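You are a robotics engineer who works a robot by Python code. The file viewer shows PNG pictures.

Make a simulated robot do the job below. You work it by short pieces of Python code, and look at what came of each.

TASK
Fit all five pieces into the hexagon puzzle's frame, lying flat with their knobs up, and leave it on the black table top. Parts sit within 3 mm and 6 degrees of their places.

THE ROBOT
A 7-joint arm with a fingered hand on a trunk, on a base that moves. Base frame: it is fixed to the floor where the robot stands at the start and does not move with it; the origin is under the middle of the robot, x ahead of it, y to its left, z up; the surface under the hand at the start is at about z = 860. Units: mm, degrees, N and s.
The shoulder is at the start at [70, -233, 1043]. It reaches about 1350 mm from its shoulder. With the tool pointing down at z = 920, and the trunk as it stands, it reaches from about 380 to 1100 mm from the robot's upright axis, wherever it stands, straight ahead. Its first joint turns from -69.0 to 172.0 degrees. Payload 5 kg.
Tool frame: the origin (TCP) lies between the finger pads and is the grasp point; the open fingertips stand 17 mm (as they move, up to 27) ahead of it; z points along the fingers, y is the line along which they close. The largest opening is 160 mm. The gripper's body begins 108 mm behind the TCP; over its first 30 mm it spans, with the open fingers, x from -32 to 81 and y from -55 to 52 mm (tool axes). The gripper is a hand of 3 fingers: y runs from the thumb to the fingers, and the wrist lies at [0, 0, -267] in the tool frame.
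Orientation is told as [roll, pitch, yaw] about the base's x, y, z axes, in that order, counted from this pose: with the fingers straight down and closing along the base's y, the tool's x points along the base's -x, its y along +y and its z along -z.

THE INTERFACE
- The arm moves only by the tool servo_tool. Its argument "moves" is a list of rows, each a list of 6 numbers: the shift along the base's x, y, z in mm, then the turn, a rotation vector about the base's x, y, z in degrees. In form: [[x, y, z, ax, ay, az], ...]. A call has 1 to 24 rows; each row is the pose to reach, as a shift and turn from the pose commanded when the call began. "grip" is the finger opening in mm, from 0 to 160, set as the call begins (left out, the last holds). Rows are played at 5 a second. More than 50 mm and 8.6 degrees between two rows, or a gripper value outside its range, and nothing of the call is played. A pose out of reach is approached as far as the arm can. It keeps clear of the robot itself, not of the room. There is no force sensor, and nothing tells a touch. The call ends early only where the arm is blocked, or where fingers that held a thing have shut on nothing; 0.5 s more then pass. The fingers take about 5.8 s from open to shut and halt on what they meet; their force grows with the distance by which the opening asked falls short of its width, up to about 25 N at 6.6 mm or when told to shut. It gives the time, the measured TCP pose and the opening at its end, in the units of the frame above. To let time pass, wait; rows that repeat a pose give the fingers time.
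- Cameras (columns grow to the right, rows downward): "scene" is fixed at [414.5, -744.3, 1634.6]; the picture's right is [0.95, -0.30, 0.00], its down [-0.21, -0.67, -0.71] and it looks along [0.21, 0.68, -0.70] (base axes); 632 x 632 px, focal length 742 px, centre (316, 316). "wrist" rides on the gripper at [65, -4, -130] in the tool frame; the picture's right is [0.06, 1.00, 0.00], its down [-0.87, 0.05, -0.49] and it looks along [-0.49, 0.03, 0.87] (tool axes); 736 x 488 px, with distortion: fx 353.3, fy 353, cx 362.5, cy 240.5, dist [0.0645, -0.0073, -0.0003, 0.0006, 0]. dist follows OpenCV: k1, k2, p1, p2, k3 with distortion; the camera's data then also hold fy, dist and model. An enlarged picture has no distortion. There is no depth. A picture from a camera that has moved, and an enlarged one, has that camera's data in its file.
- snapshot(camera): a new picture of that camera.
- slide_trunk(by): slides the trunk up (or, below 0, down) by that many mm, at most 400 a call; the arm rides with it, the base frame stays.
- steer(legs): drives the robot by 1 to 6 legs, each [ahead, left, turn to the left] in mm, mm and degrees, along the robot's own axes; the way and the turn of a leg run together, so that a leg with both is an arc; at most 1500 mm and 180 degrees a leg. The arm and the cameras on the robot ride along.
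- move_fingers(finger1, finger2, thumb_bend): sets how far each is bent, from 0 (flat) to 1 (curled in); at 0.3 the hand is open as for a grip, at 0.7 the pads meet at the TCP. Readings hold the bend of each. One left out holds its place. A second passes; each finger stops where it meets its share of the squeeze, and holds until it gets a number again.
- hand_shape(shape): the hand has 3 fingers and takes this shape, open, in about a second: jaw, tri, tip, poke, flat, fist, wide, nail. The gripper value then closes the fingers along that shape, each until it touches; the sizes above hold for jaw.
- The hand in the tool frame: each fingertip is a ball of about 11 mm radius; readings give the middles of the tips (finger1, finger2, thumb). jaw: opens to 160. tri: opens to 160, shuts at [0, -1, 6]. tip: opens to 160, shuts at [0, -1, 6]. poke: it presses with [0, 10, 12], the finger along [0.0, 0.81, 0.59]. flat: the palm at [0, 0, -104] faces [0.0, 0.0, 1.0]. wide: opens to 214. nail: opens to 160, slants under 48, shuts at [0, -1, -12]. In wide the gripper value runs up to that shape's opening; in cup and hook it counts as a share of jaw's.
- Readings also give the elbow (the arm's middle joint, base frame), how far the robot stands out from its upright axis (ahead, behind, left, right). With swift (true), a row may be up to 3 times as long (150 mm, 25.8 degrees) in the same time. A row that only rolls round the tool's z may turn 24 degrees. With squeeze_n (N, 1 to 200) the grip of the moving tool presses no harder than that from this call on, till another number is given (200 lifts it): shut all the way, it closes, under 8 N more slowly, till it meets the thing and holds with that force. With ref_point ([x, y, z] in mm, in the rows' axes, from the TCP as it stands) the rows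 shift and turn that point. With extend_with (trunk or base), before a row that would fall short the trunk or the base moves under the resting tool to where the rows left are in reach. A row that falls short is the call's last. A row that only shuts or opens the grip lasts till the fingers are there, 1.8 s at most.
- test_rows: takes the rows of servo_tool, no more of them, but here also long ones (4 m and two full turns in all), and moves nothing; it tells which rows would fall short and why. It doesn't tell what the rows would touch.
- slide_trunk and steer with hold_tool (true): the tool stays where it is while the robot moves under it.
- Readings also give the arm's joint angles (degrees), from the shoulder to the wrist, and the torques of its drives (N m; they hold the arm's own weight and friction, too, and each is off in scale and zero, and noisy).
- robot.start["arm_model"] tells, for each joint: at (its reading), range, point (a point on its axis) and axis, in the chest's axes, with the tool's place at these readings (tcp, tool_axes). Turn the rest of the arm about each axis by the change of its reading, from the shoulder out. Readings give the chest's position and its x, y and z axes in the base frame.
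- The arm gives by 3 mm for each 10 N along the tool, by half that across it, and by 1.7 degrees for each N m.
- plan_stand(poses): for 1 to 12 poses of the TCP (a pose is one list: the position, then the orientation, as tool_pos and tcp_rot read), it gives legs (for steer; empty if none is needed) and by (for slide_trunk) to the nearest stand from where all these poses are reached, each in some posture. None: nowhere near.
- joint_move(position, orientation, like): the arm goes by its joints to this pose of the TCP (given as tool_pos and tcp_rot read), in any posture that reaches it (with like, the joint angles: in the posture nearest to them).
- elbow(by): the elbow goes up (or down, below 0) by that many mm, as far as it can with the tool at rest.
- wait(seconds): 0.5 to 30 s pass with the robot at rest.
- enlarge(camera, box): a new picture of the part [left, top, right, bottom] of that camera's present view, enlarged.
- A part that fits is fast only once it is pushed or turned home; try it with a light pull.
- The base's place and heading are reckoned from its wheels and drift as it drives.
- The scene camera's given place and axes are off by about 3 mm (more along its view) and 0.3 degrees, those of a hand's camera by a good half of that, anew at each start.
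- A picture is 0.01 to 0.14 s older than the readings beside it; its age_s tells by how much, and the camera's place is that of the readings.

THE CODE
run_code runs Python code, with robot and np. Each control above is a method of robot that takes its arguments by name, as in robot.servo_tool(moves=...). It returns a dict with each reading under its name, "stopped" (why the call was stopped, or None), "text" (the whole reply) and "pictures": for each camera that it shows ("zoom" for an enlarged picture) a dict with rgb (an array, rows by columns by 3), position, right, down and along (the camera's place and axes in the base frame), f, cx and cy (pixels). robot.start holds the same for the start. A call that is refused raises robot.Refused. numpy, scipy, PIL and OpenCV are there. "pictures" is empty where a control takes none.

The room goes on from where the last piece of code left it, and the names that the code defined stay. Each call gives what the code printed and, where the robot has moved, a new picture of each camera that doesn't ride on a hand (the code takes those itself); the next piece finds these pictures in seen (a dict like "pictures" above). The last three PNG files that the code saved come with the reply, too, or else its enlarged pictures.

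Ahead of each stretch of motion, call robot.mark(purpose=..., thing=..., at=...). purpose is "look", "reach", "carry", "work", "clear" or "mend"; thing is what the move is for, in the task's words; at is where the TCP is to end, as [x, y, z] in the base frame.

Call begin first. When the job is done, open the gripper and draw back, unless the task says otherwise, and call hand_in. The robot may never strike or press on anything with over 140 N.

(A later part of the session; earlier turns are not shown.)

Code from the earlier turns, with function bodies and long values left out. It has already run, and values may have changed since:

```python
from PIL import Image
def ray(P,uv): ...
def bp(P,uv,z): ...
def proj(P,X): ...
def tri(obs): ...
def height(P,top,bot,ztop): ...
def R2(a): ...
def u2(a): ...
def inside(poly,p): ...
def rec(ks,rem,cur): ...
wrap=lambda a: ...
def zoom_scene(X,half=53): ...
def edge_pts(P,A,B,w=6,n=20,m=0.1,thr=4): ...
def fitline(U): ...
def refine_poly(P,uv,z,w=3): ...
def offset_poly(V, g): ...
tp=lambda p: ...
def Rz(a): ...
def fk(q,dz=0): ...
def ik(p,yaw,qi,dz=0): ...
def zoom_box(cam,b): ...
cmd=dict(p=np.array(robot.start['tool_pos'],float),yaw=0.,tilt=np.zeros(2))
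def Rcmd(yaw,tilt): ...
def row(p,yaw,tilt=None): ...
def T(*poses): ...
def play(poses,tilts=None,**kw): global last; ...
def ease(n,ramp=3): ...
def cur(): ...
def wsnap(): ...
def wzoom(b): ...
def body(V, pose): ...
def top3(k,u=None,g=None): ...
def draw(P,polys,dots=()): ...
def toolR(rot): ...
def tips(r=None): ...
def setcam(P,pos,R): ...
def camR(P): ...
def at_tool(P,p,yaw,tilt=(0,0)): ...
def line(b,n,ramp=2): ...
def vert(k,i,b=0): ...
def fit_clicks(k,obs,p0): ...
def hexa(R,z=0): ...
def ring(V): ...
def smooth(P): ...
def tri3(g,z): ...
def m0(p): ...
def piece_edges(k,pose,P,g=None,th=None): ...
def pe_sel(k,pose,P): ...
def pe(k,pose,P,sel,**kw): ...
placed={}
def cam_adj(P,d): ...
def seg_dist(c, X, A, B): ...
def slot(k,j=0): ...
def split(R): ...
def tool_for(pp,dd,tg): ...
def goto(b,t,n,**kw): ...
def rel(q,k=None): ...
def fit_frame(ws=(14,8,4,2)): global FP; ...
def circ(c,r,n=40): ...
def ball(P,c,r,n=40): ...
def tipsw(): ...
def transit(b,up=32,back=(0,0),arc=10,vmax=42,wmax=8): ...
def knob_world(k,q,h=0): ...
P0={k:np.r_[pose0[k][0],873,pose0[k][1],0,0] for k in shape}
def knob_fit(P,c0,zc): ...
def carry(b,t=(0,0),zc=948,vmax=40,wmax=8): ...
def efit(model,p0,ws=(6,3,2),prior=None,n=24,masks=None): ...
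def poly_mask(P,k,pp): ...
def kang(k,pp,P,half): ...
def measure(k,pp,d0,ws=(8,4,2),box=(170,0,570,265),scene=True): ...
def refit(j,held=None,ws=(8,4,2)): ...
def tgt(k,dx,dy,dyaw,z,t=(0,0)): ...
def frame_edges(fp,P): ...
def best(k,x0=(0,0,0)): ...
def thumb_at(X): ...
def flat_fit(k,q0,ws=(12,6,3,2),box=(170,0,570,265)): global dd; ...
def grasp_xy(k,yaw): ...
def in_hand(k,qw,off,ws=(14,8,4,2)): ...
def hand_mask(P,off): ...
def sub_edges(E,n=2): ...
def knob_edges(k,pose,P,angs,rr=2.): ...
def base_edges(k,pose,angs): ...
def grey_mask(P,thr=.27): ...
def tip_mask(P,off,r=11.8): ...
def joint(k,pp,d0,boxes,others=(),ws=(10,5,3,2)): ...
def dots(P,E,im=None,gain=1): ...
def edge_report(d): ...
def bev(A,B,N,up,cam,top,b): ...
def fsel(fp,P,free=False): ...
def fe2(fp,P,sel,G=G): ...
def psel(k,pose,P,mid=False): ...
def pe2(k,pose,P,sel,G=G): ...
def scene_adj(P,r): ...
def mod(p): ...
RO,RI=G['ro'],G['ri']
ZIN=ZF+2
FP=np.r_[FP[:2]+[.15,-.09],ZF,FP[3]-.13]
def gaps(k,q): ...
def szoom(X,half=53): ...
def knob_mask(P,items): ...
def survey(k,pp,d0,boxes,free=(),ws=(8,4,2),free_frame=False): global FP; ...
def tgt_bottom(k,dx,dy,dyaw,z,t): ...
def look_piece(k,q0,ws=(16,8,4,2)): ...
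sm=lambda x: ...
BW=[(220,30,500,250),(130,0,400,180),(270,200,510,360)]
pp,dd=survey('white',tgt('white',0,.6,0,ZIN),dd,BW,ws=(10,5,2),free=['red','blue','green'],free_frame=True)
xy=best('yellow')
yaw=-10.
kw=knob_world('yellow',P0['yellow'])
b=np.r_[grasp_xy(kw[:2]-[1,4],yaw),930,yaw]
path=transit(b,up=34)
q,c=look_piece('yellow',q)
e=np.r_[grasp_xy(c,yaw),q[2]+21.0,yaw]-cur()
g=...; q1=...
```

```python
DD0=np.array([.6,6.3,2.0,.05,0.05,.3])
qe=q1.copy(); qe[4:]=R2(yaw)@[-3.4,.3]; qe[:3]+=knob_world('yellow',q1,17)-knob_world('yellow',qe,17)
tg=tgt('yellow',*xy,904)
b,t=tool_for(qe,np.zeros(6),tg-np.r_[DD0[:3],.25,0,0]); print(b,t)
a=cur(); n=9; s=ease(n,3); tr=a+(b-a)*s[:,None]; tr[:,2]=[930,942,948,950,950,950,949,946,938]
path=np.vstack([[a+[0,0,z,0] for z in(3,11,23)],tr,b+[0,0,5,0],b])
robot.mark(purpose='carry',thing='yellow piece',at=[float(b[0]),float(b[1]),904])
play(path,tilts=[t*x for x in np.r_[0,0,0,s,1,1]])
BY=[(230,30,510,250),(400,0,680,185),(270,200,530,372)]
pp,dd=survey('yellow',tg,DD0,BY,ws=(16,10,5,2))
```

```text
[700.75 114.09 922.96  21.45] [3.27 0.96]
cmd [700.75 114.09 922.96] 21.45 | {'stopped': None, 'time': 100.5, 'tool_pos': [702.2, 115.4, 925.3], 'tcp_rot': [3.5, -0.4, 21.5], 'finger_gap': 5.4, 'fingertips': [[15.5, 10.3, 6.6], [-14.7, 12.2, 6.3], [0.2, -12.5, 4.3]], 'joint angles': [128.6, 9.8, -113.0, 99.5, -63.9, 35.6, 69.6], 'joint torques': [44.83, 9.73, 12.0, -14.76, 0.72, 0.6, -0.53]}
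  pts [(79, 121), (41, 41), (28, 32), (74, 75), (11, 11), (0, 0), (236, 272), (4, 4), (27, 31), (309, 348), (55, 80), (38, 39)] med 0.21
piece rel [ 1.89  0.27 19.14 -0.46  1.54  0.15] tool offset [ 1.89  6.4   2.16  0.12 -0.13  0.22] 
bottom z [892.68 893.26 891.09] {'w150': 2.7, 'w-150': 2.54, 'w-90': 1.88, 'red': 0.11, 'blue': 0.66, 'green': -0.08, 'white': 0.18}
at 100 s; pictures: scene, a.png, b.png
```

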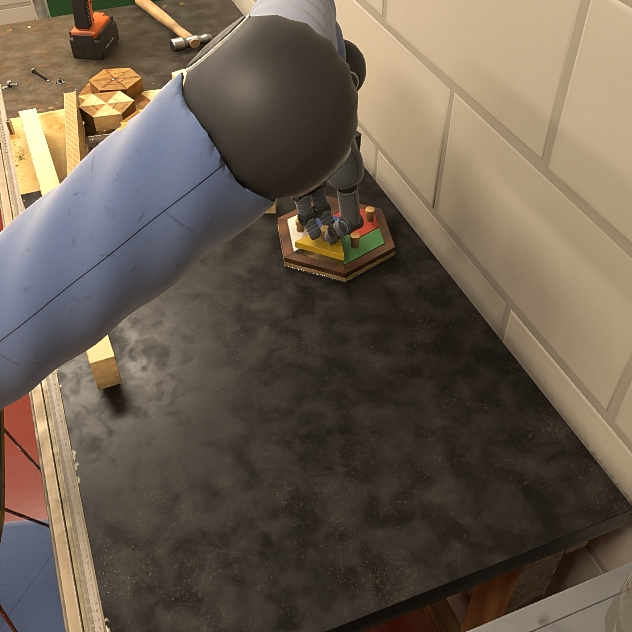

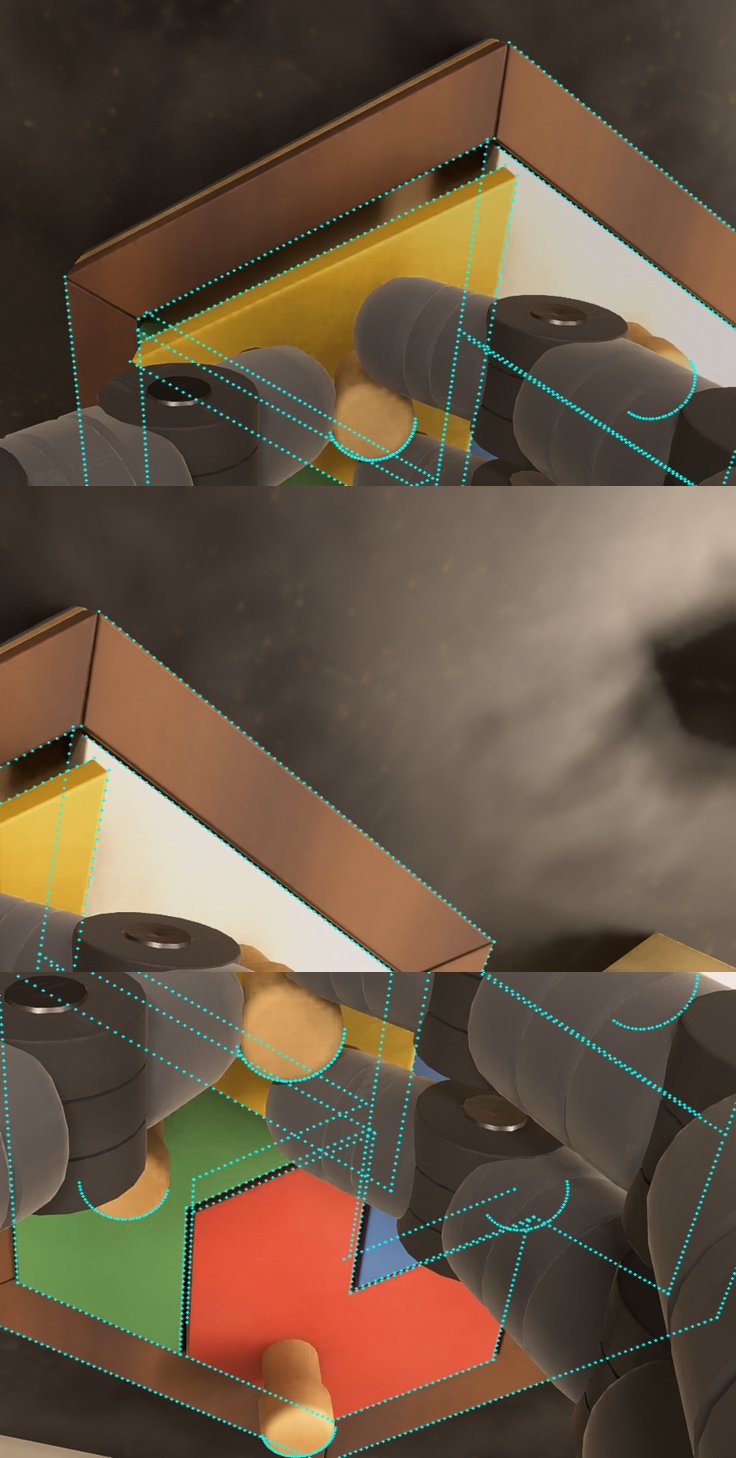

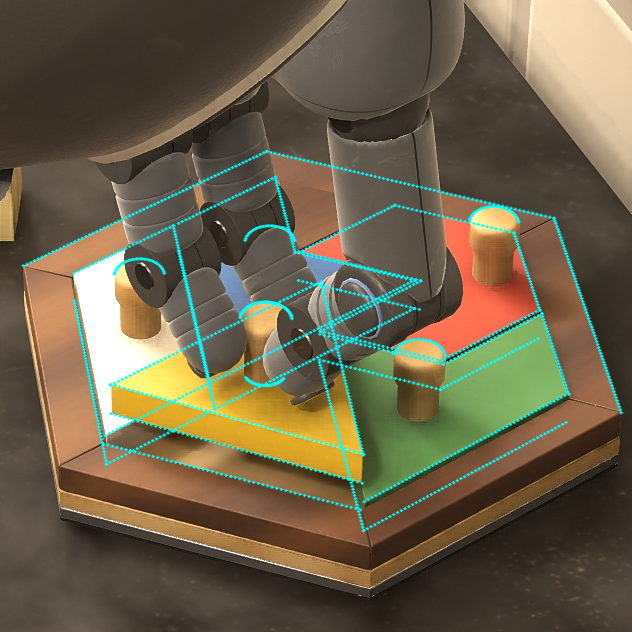

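```python
tg=tgt('yellow',.35,-.15,.05,898.3)
b,t=tool_for(pp,dd,tg); goto(b,t,3)
pp,dd=survey('yellow',tg,dd,BY,ws=(10,5,2))
```

```text
cmd [699.43 113.73 917.02] 21.95 | {'stopped': None, 'time': 101.5, 'tool_pos': [700.4, 113.9, 919.5], 'tcp_rot': [2.4, 0.1, 22.0], 'finger_gap': 5.4, 'fingertips': [[15.5, 10.3, 6.6], [-14.7, 12.2, 6.3], [0.2, -12.5, 4.3]], 'joint angles': [128.6, 9.0, -113.5, 99.4, -64.5, 35.5, 69.0], 'joint torques': [46.04, 10.68, 11.61, -14.8, 0.6, 0.65, -0.57]}
  pts [(69, 87), (41, 41), (26, 29), (44, 45), (12, 12), (0, 0), (236, 278), (3, 3), (23, 29), (309, 351), (58, 81), (40, 42)] med 0.24
piece rel [ 0.44 -1.09 12.76 -0.04  0.34  0.11] tool offset [2.41 5.47 1.69 0.42 0.03 0.15] 
bottom z [886.09 886.12 885.65] {'w150': 2.17, 'w-150': 0.71, 'w-90': 0.27, 'red': 1.97, 'blue': 2.25, 'green': 0.74, 'white': 2.07}
at 101 s; pictures: scene, a.png, b.png
```

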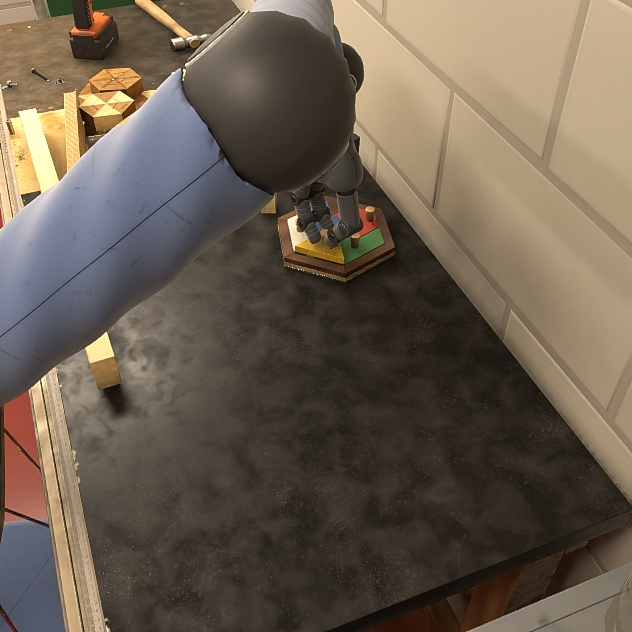

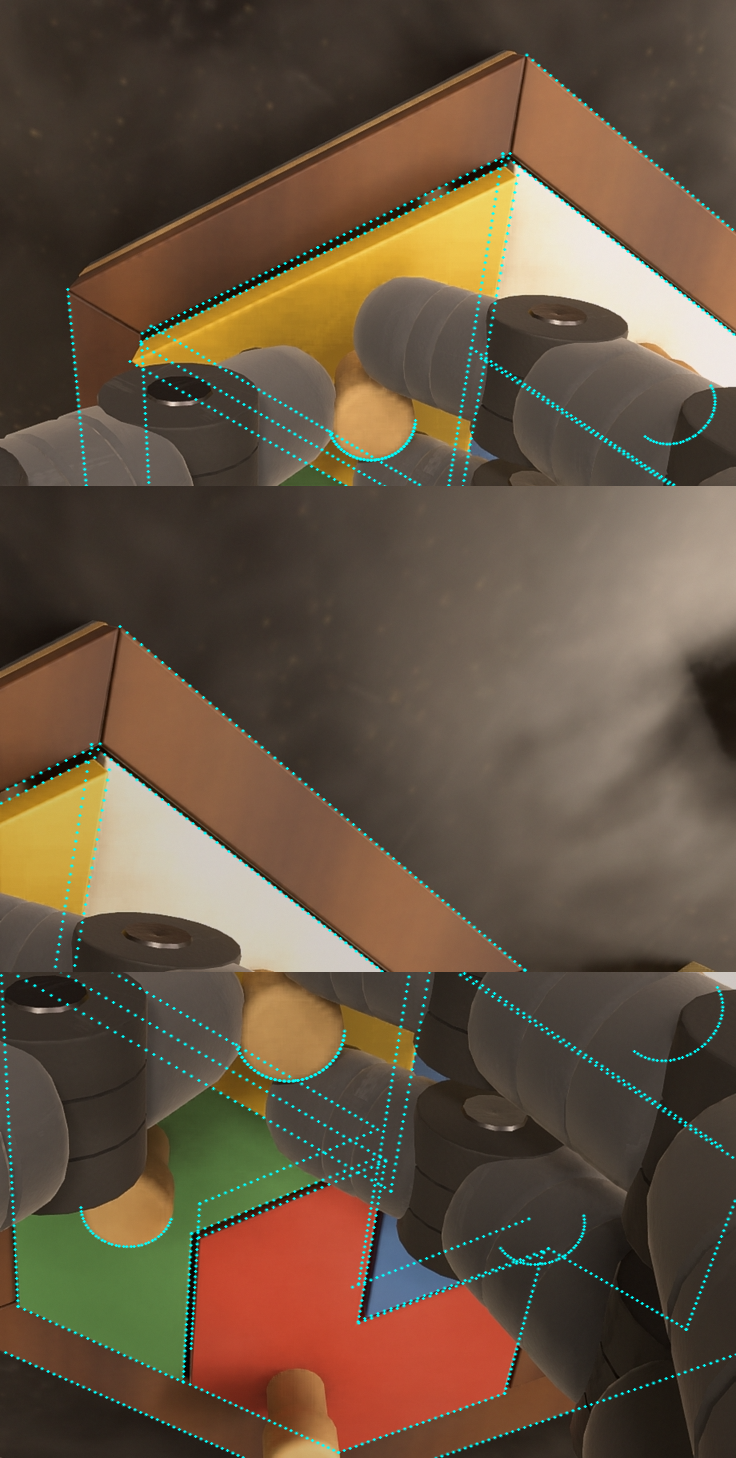

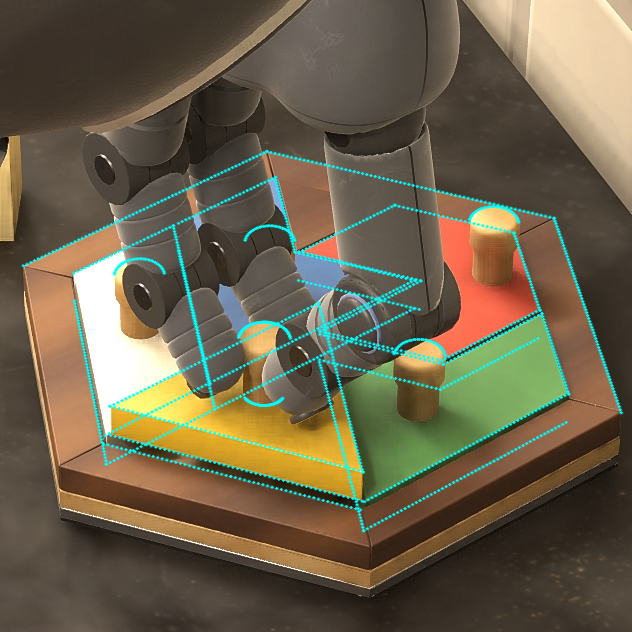

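```python
play(line(cur()+np.r_[R2(FP[3])@[0,.8],-1.9,0],2))
pp,dd=survey('yellow',pp+np.r_[R2(FP[3])@[0,.8],-1.9,0,0,0],dd,BY,ws=(10,5,2))
```

```text
cmd [699.15 114.48 915.12] 21.95 | {'stopped': None, 'time': 102.1, 'tool_pos': [699.8, 115.3, 917.0], 'tcp_rot': [2.4, 0.1, 22.1], 'finger_gap': 5.4, 'fingertips': [[15.5, 10.3, 6.6], [-14.7, 12.2, 6.3], [0.2, -12.5, 4.3]], 'joint angles': [128.4, 8.9, -113.5, 99.4, -64.5, 35.4, 69.1], 'joint torques': [46.57, 11.19, 11.39, -15.09, 0.52, 0.56, -0.52]}
  pts [(97, 112), (40, 40), (28, 33), (67, 70), (11, 11), (0, 0), (255, 296), (2, 2), (26, 32), (314, 350), (59, 80), (40, 42)] med 0.23
piece rel [ 0.46  0.14 10.85 -0.    0.29  0.15] tool offset [2.24 5.87 1.75 0.41 0.03 0.18] 
bottom z [884.21 884.16 883.78] {'w150': 1.57, 'w-150': 1.35, 'w-90': 1.49, 'red': 1.7, 'blue': 1.02, 'green': 1.37, 'white': 0.88}
at 102 s; pictures: scene, a.png, b.png
```

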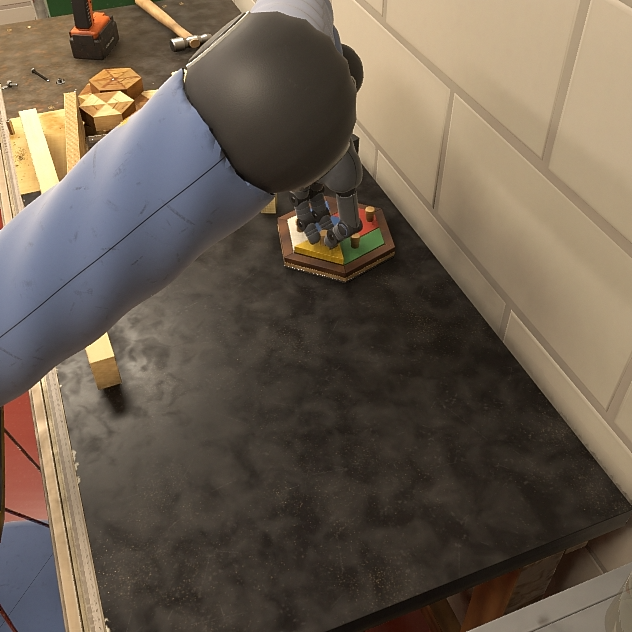

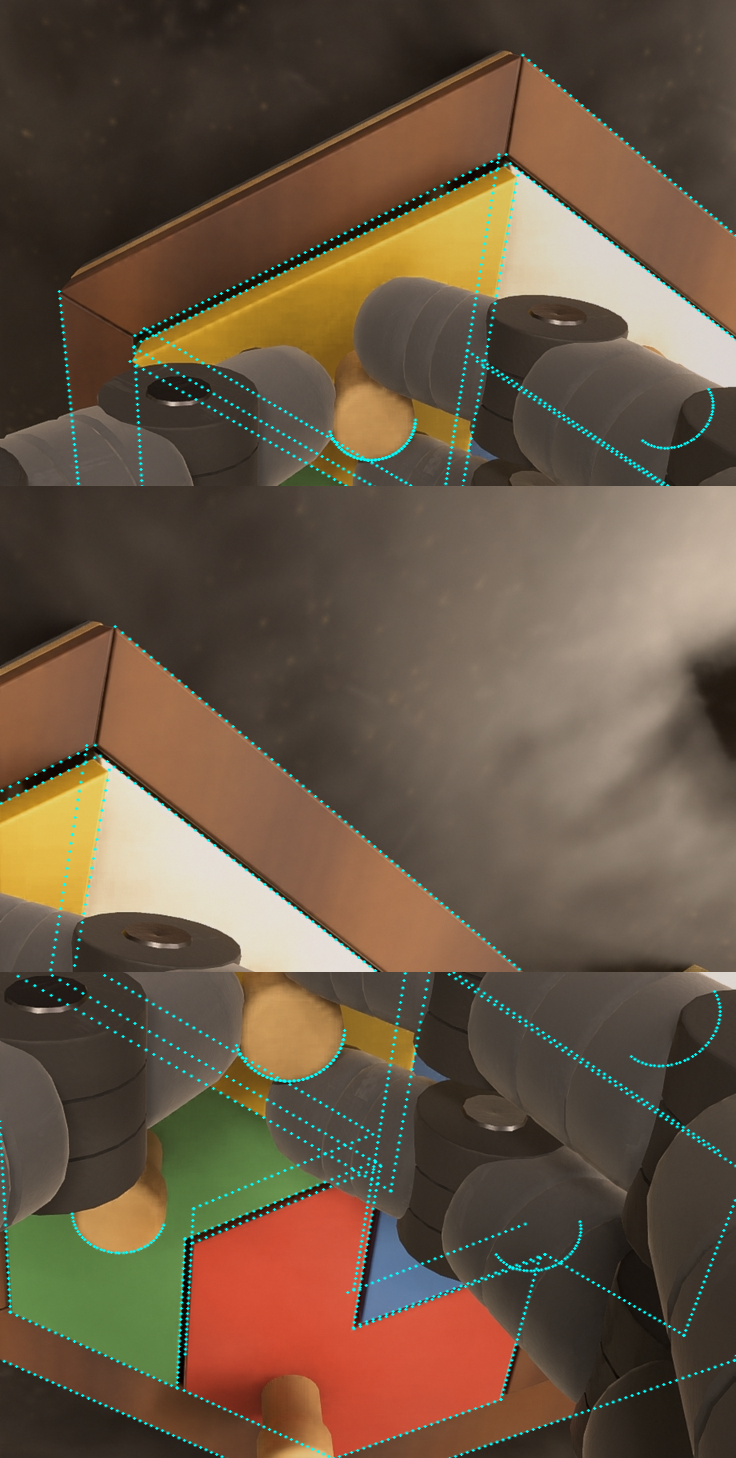

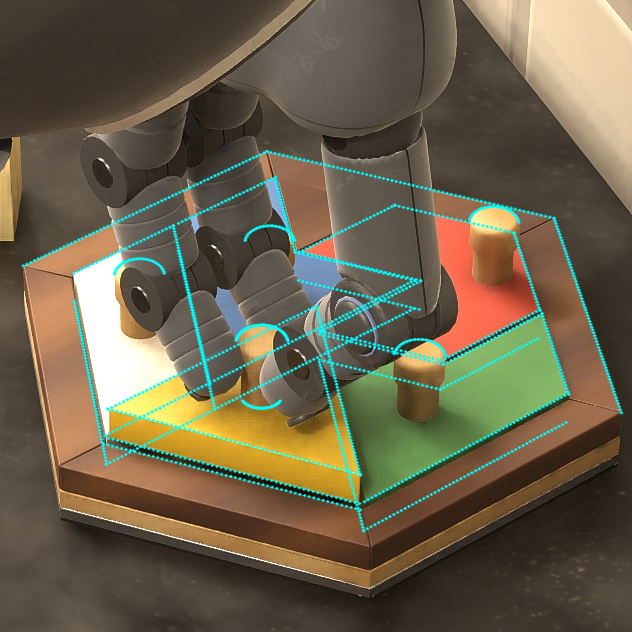

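```python
play(line(cur()+[0,0,-11.4,0],5))
pp,dd=survey('yellow',tgt('yellow',.4,0,0,ZIN+.3),dd,BY,ws=(10,5,2))
```

```text
cmd [699.15 114.48 903.72] 21.95 | {'stopped': None, 'time': 103.4, 'tool_pos': [699.0, 117.0, 905.4], 'tcp_rot': [2.4, 0.1, 22.1], 'finger_gap': 5.4, 'fingertips': [[15.5, 10.3, 6.6], [-14.7, 12.2, 6.3], [0.2, -12.5, 4.3]], 'joint angles': [127.6, 8.9, -113.5, 99.9, -64.2, 34.3, 69.6], 'joint torques': [45.05, 10.85, 11.41, -13.42, 0.6, 0.64, -0.46]}
  pts [(40, 44), (21, 36), (28, 33), (52, 52), (9, 11), (0, 0), (206, 273), (0, 0), (29, 33), (252, 289), (21, 37), (24, 36)] med 0.28
piece rel [ 1.2   2.24  0.04  1.15  4.98 -3.02] tool offset [ 1.27  6.54  1.74  0.47 -0.05  0.21] 
bottom z [871.38 878.13 870.4 ] {'w150': 1.71, 'w-150': 3.5, 'w-90': 4.37, 'red': 2.34, 'blue': -2.36, 'green': 0.52, 'white': -1.67}
at 103 s; pictures: scene, a.png, b.png
```

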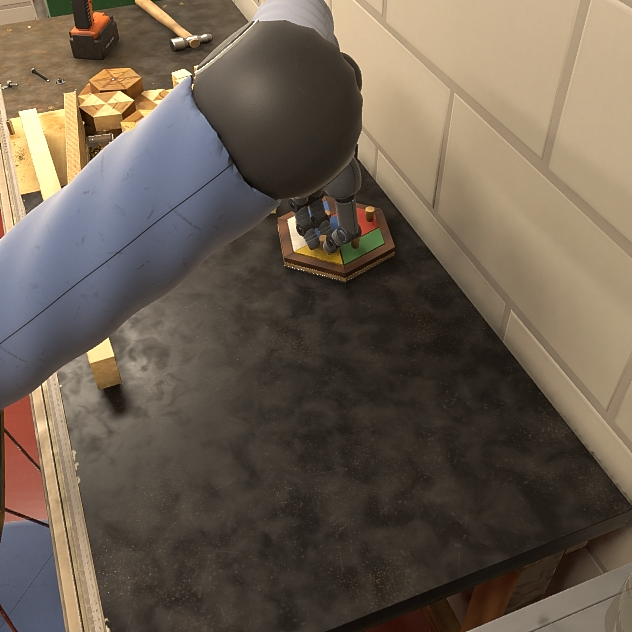

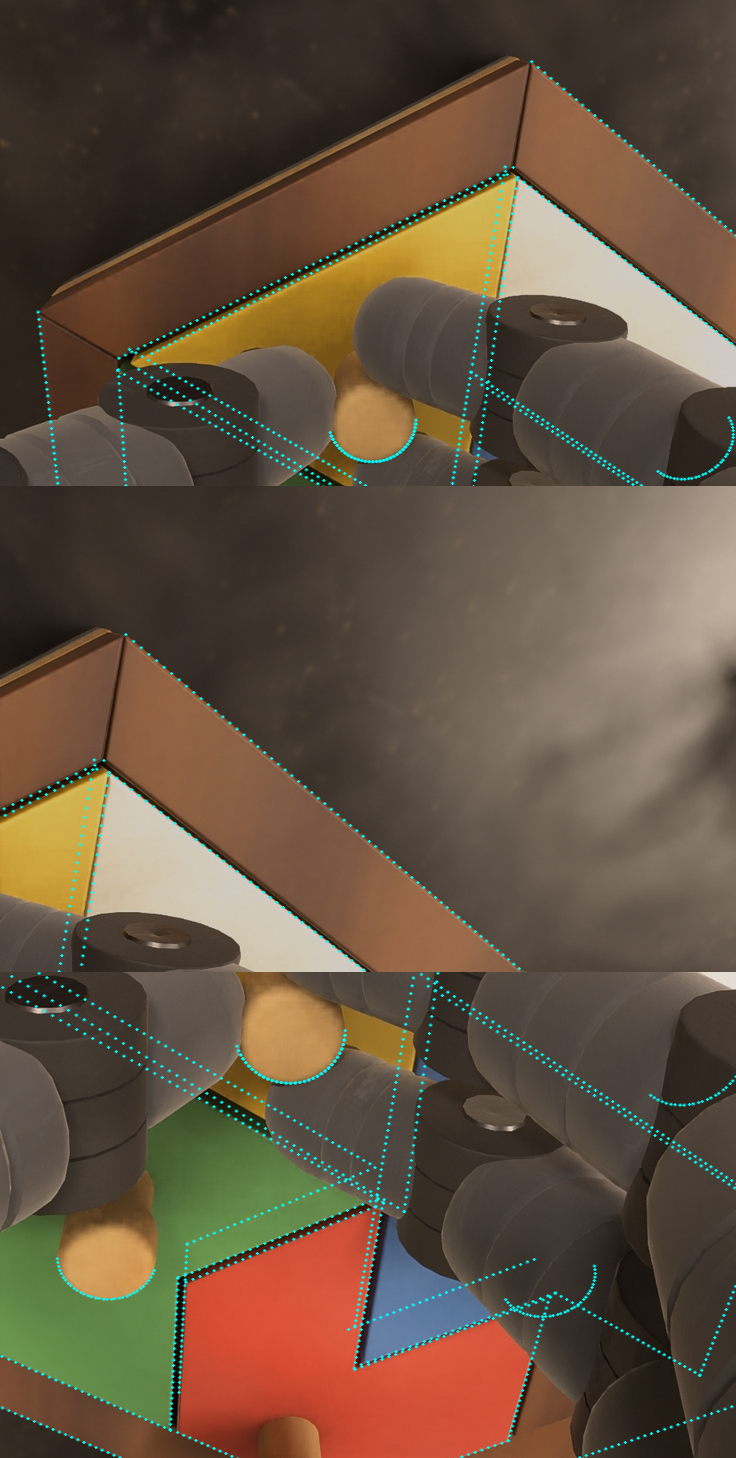

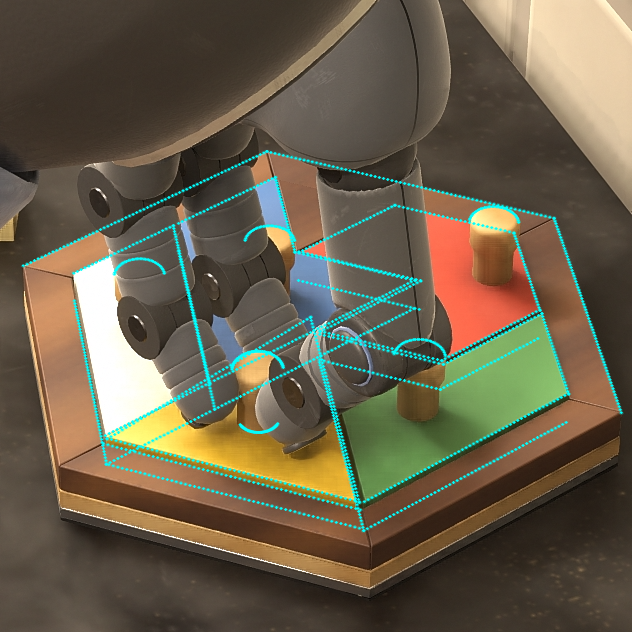

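```python
b=np.array([640,190,1060,cmd['yaw']])
robot.mark(purpose='clear',thing='yellow piece',at=[640,190,1060])
play([cur()],grip=21)
Image.fromarray(wzoom((230,30,510,250))['rgb']).save('c.png')
Image.fromarray(szoom(FP[:3]+[0,0,8],62)['rgb']).save('d.png')
```

```text
cmd [699.15 114.48 903.72] 21.95 | {'stopped': None, 'time': 104.5, 'tool_pos': [699.8, 115.6, 904.8], 'tcp_rot': [2.4, 0.1, 22.1], 'finger_gap': 22.7, 'fingertips': [[15.1, 20.3, 5.5], [-15.2, 20.9, 6.2], [0.3, -21.5, 4.2]], 'joint angles': [127.6, 8.9, -113.5, 99.9, -64.2, 34.3, 69.6], 'joint torques': [46.8, 10.73, 12.58, -15.53, 0.42, 0.61, -0.48]}
at 105 s; pictures: scene, c.png, d.png
```

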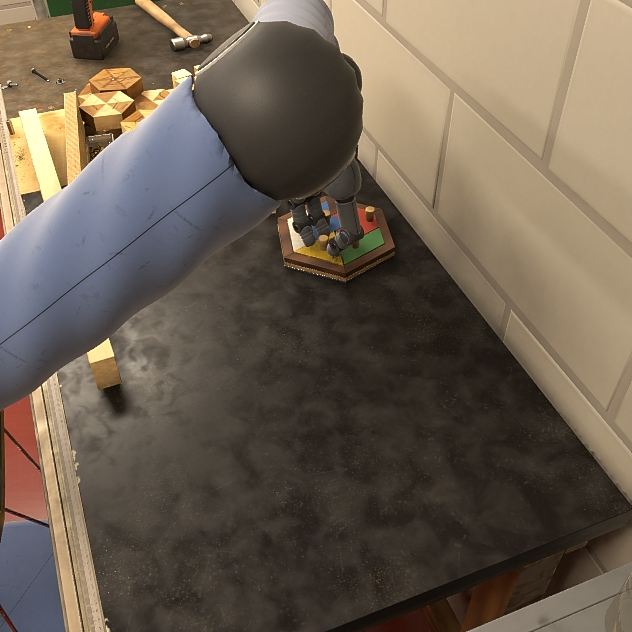

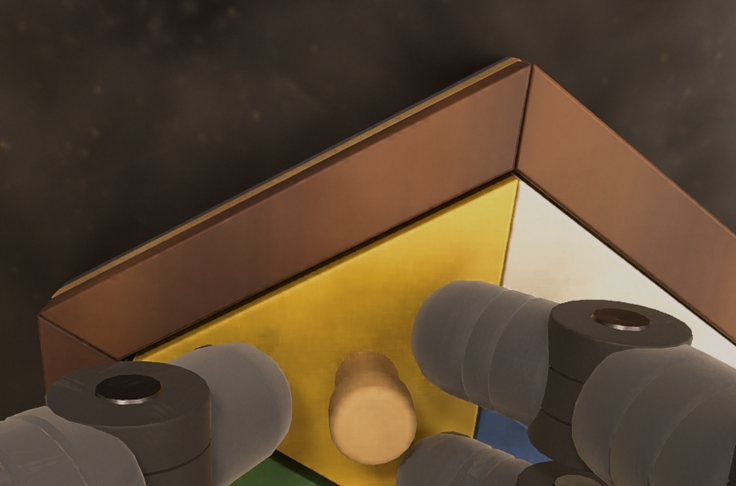

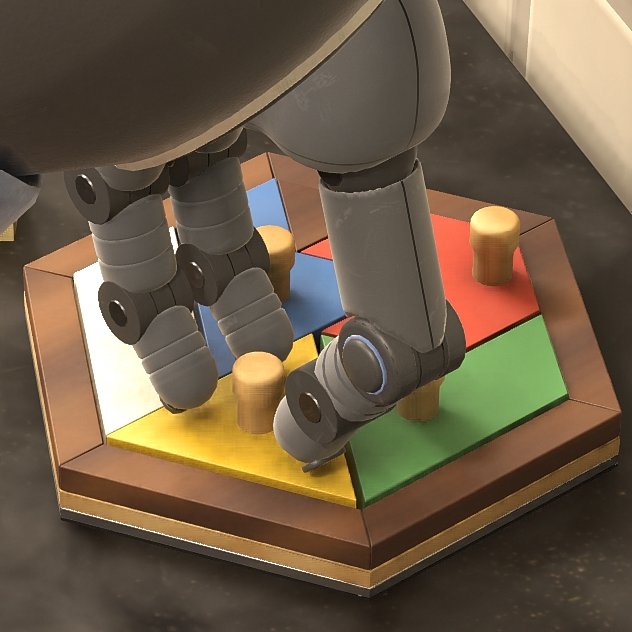

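```python
a=cur(); b=np.array([650,165,1070,10.])
robot.mark(purpose='clear',thing='yellow piece',at=[650,165,1070])
play([a+[0,0,z,0] for z in(4,14,30,48)])
goto(b,np.zeros(2),9,grip=90)
robot_pic=wsnap(); Image.fromarray(robot_pic['rgb']).save('c.png')
Image.fromarray(szoom(FP[:3]+[0,0,8],62)['rgb']).save('d.png')
u=proj(robot_pic,body(hexa(RO),FP)); bx=[u[:,0].min()-20,u[:,1].min()-15,u[:,0].max()+10,u[:,1].max()+10]
Image.fromarray(wzoom(bx)['rgb']).save('e.png')
```

```text
cmd [699.15 114.48 951.72] 21.95 | {'stopped': None, 'time': 105.7, 'tool_pos': [697.8, 116.9, 952.6], 'tcp_rot': [2.2, 0.2, 21.9], 'finger_gap': 20.8, 'fingertips': [[15.2, 22.3, 6.3], [-15.2, 20.9, 6.2], [-0.4, -22.9, 4.6]], 'joint angles': [131.0, 8.6, -113.0, 98.0, -66.0, 38.7, 67.8], 'joint torques': [44.98, 11.98, 11.02, -15.19, 0.56, 0.67, -0.59]}
cmd [ 650.  165. 1070.] 10.0 | {'stopped': None, 'time': 108.1, 'tool_pos': [649.8, 164.9, 1071.2], 'tcp_rot': [0.0, 0.1, 10.2], 'finger_gap': 89.0, 'fingertips': [[15.4, 56.5, 6.2], [-15.4, 54.8, 6.2], [0.8, -56.8, 4.6]], 'joint angles': [140.6, 3.2, -110.3, 93.5, -69.8, 49.2, 79.8], 'joint torques': [40.28, 16.11, 8.12, -18.35, 0.35, 0.74, -0.51]}
at 108 s; pictures: scene, c.png, d.png, e.png
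```

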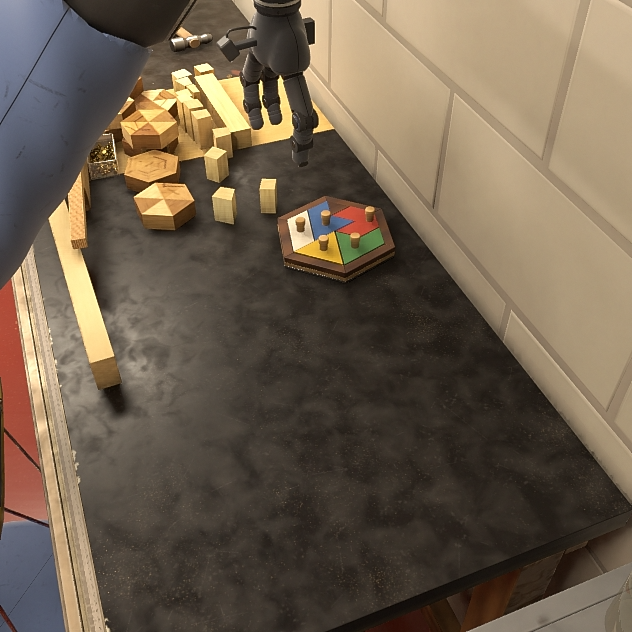

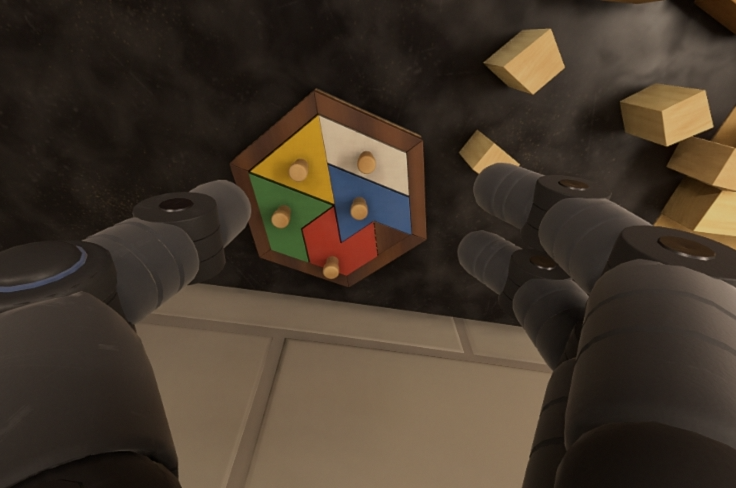

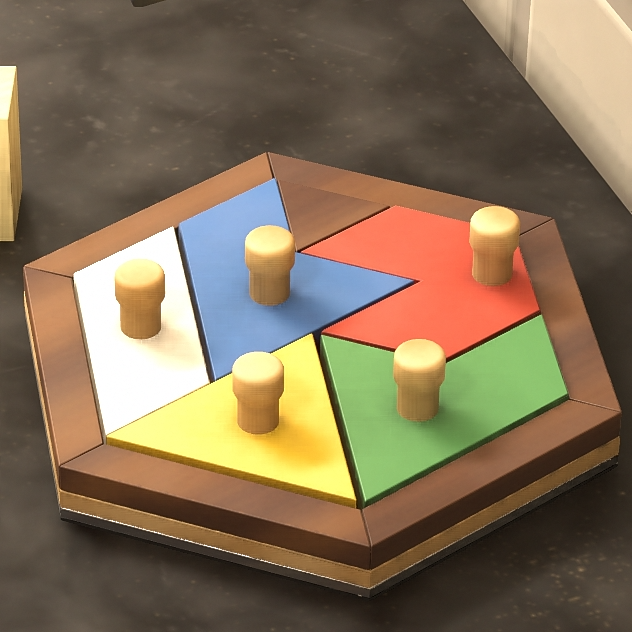

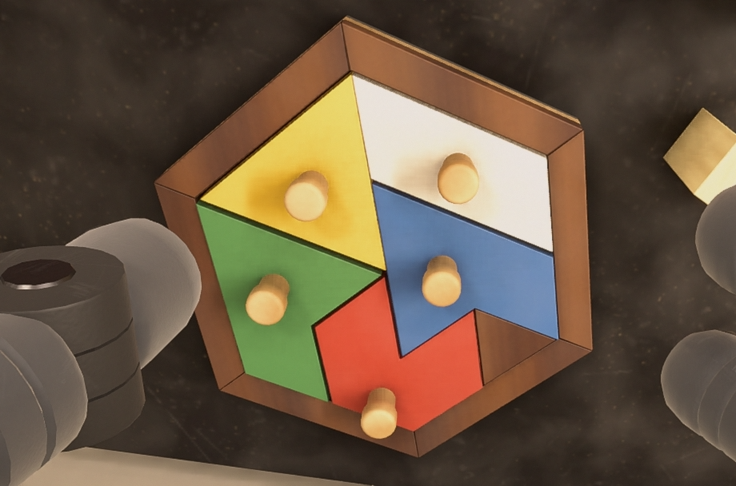

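```python
placed['yellow']=tgt('yellow',0,.6,0,ZIN)
_,dd=survey(None,None,np.array([1,6,1.5,.2,0,.2]),[bx],ws=(12,6,3,2))
_,dd=survey(None,None,dd,[bx],free=list(placed),free_frame=True,ws=(3,2))
PS=szoom(FP[:3]+[0,0,8],62); Q=smooth(cam_adj(at_tool(wzoom(bx),cmd['p'],cmd['yaw'],cmd['tilt']),dd))
for k,q0 in placed.items():
    mod=lambda p:[(C,knob_edges(k,q0+np.r_[p,0,0,0],C,kang(k,q0,C,80))) for C in (PS,Q)]
    p=efit(mod,np.zeros(3),ws=(5,2)); print(k,'knob offset from a flat seat',p)
```

```text
pts [(645, 712), (647, 762)] med 0.2
  pts [(670, 716), (706, 776)] med 0.14
frame [729.7  161.13 883.2   20.97]
red [0.7  0.06 0.   0.06 0.   0.  ]
blue [0.86 0.41 0.   0.07 0.   0.  ]
green [ 0.41 -0.54  0.   -0.07  0.    0.  ]
white [ 0.03  0.51  0.   -0.13  0.    0.  ]
yellow [-0.21  1.11  0.    0.01  0.    0.  ]
  pts [(33, 33), (33, 33)] med 0.16
red knob offset from a flat seat [0.28 0.01 0.1 ]
  pts [(32, 33), (33, 33)] med 0.18
blue knob offset from a flat seat [-0.03  0.12  0.16]
  pts [(32, 33), (33, 33)] med 0.18
green knob offset from a flat seat [-0.   -0.07  0.17]
  pts [(33, 33), (33, 33)] med 0.08
white knob offset from a flat seat [ 0.15 -0.17  0.03]
  pts [(16, 32), (32, 33)] med 0.39
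yellow knob offset from a flat seat [-0.57  0.22  0.  ]
at 108 s; pictures: a.png, b.png
```

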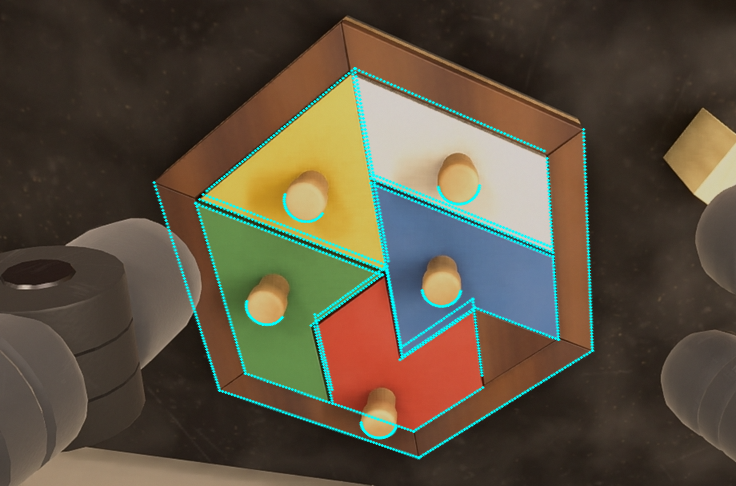

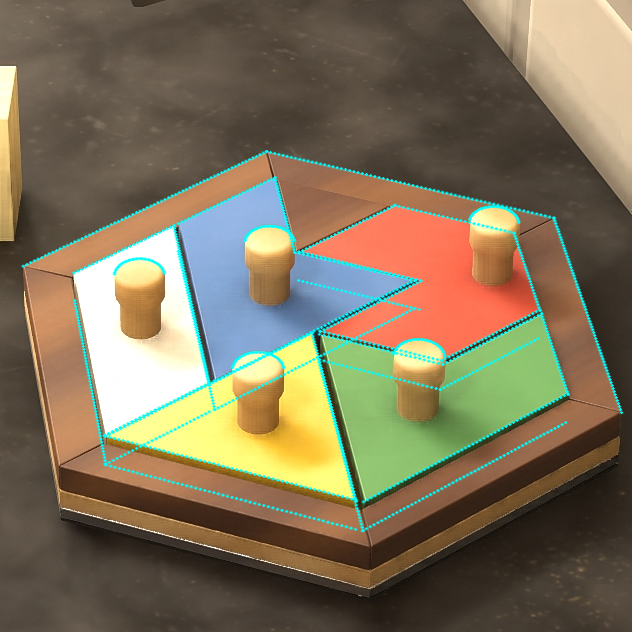

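Request:
hand_in()

```text
Handed in.
```

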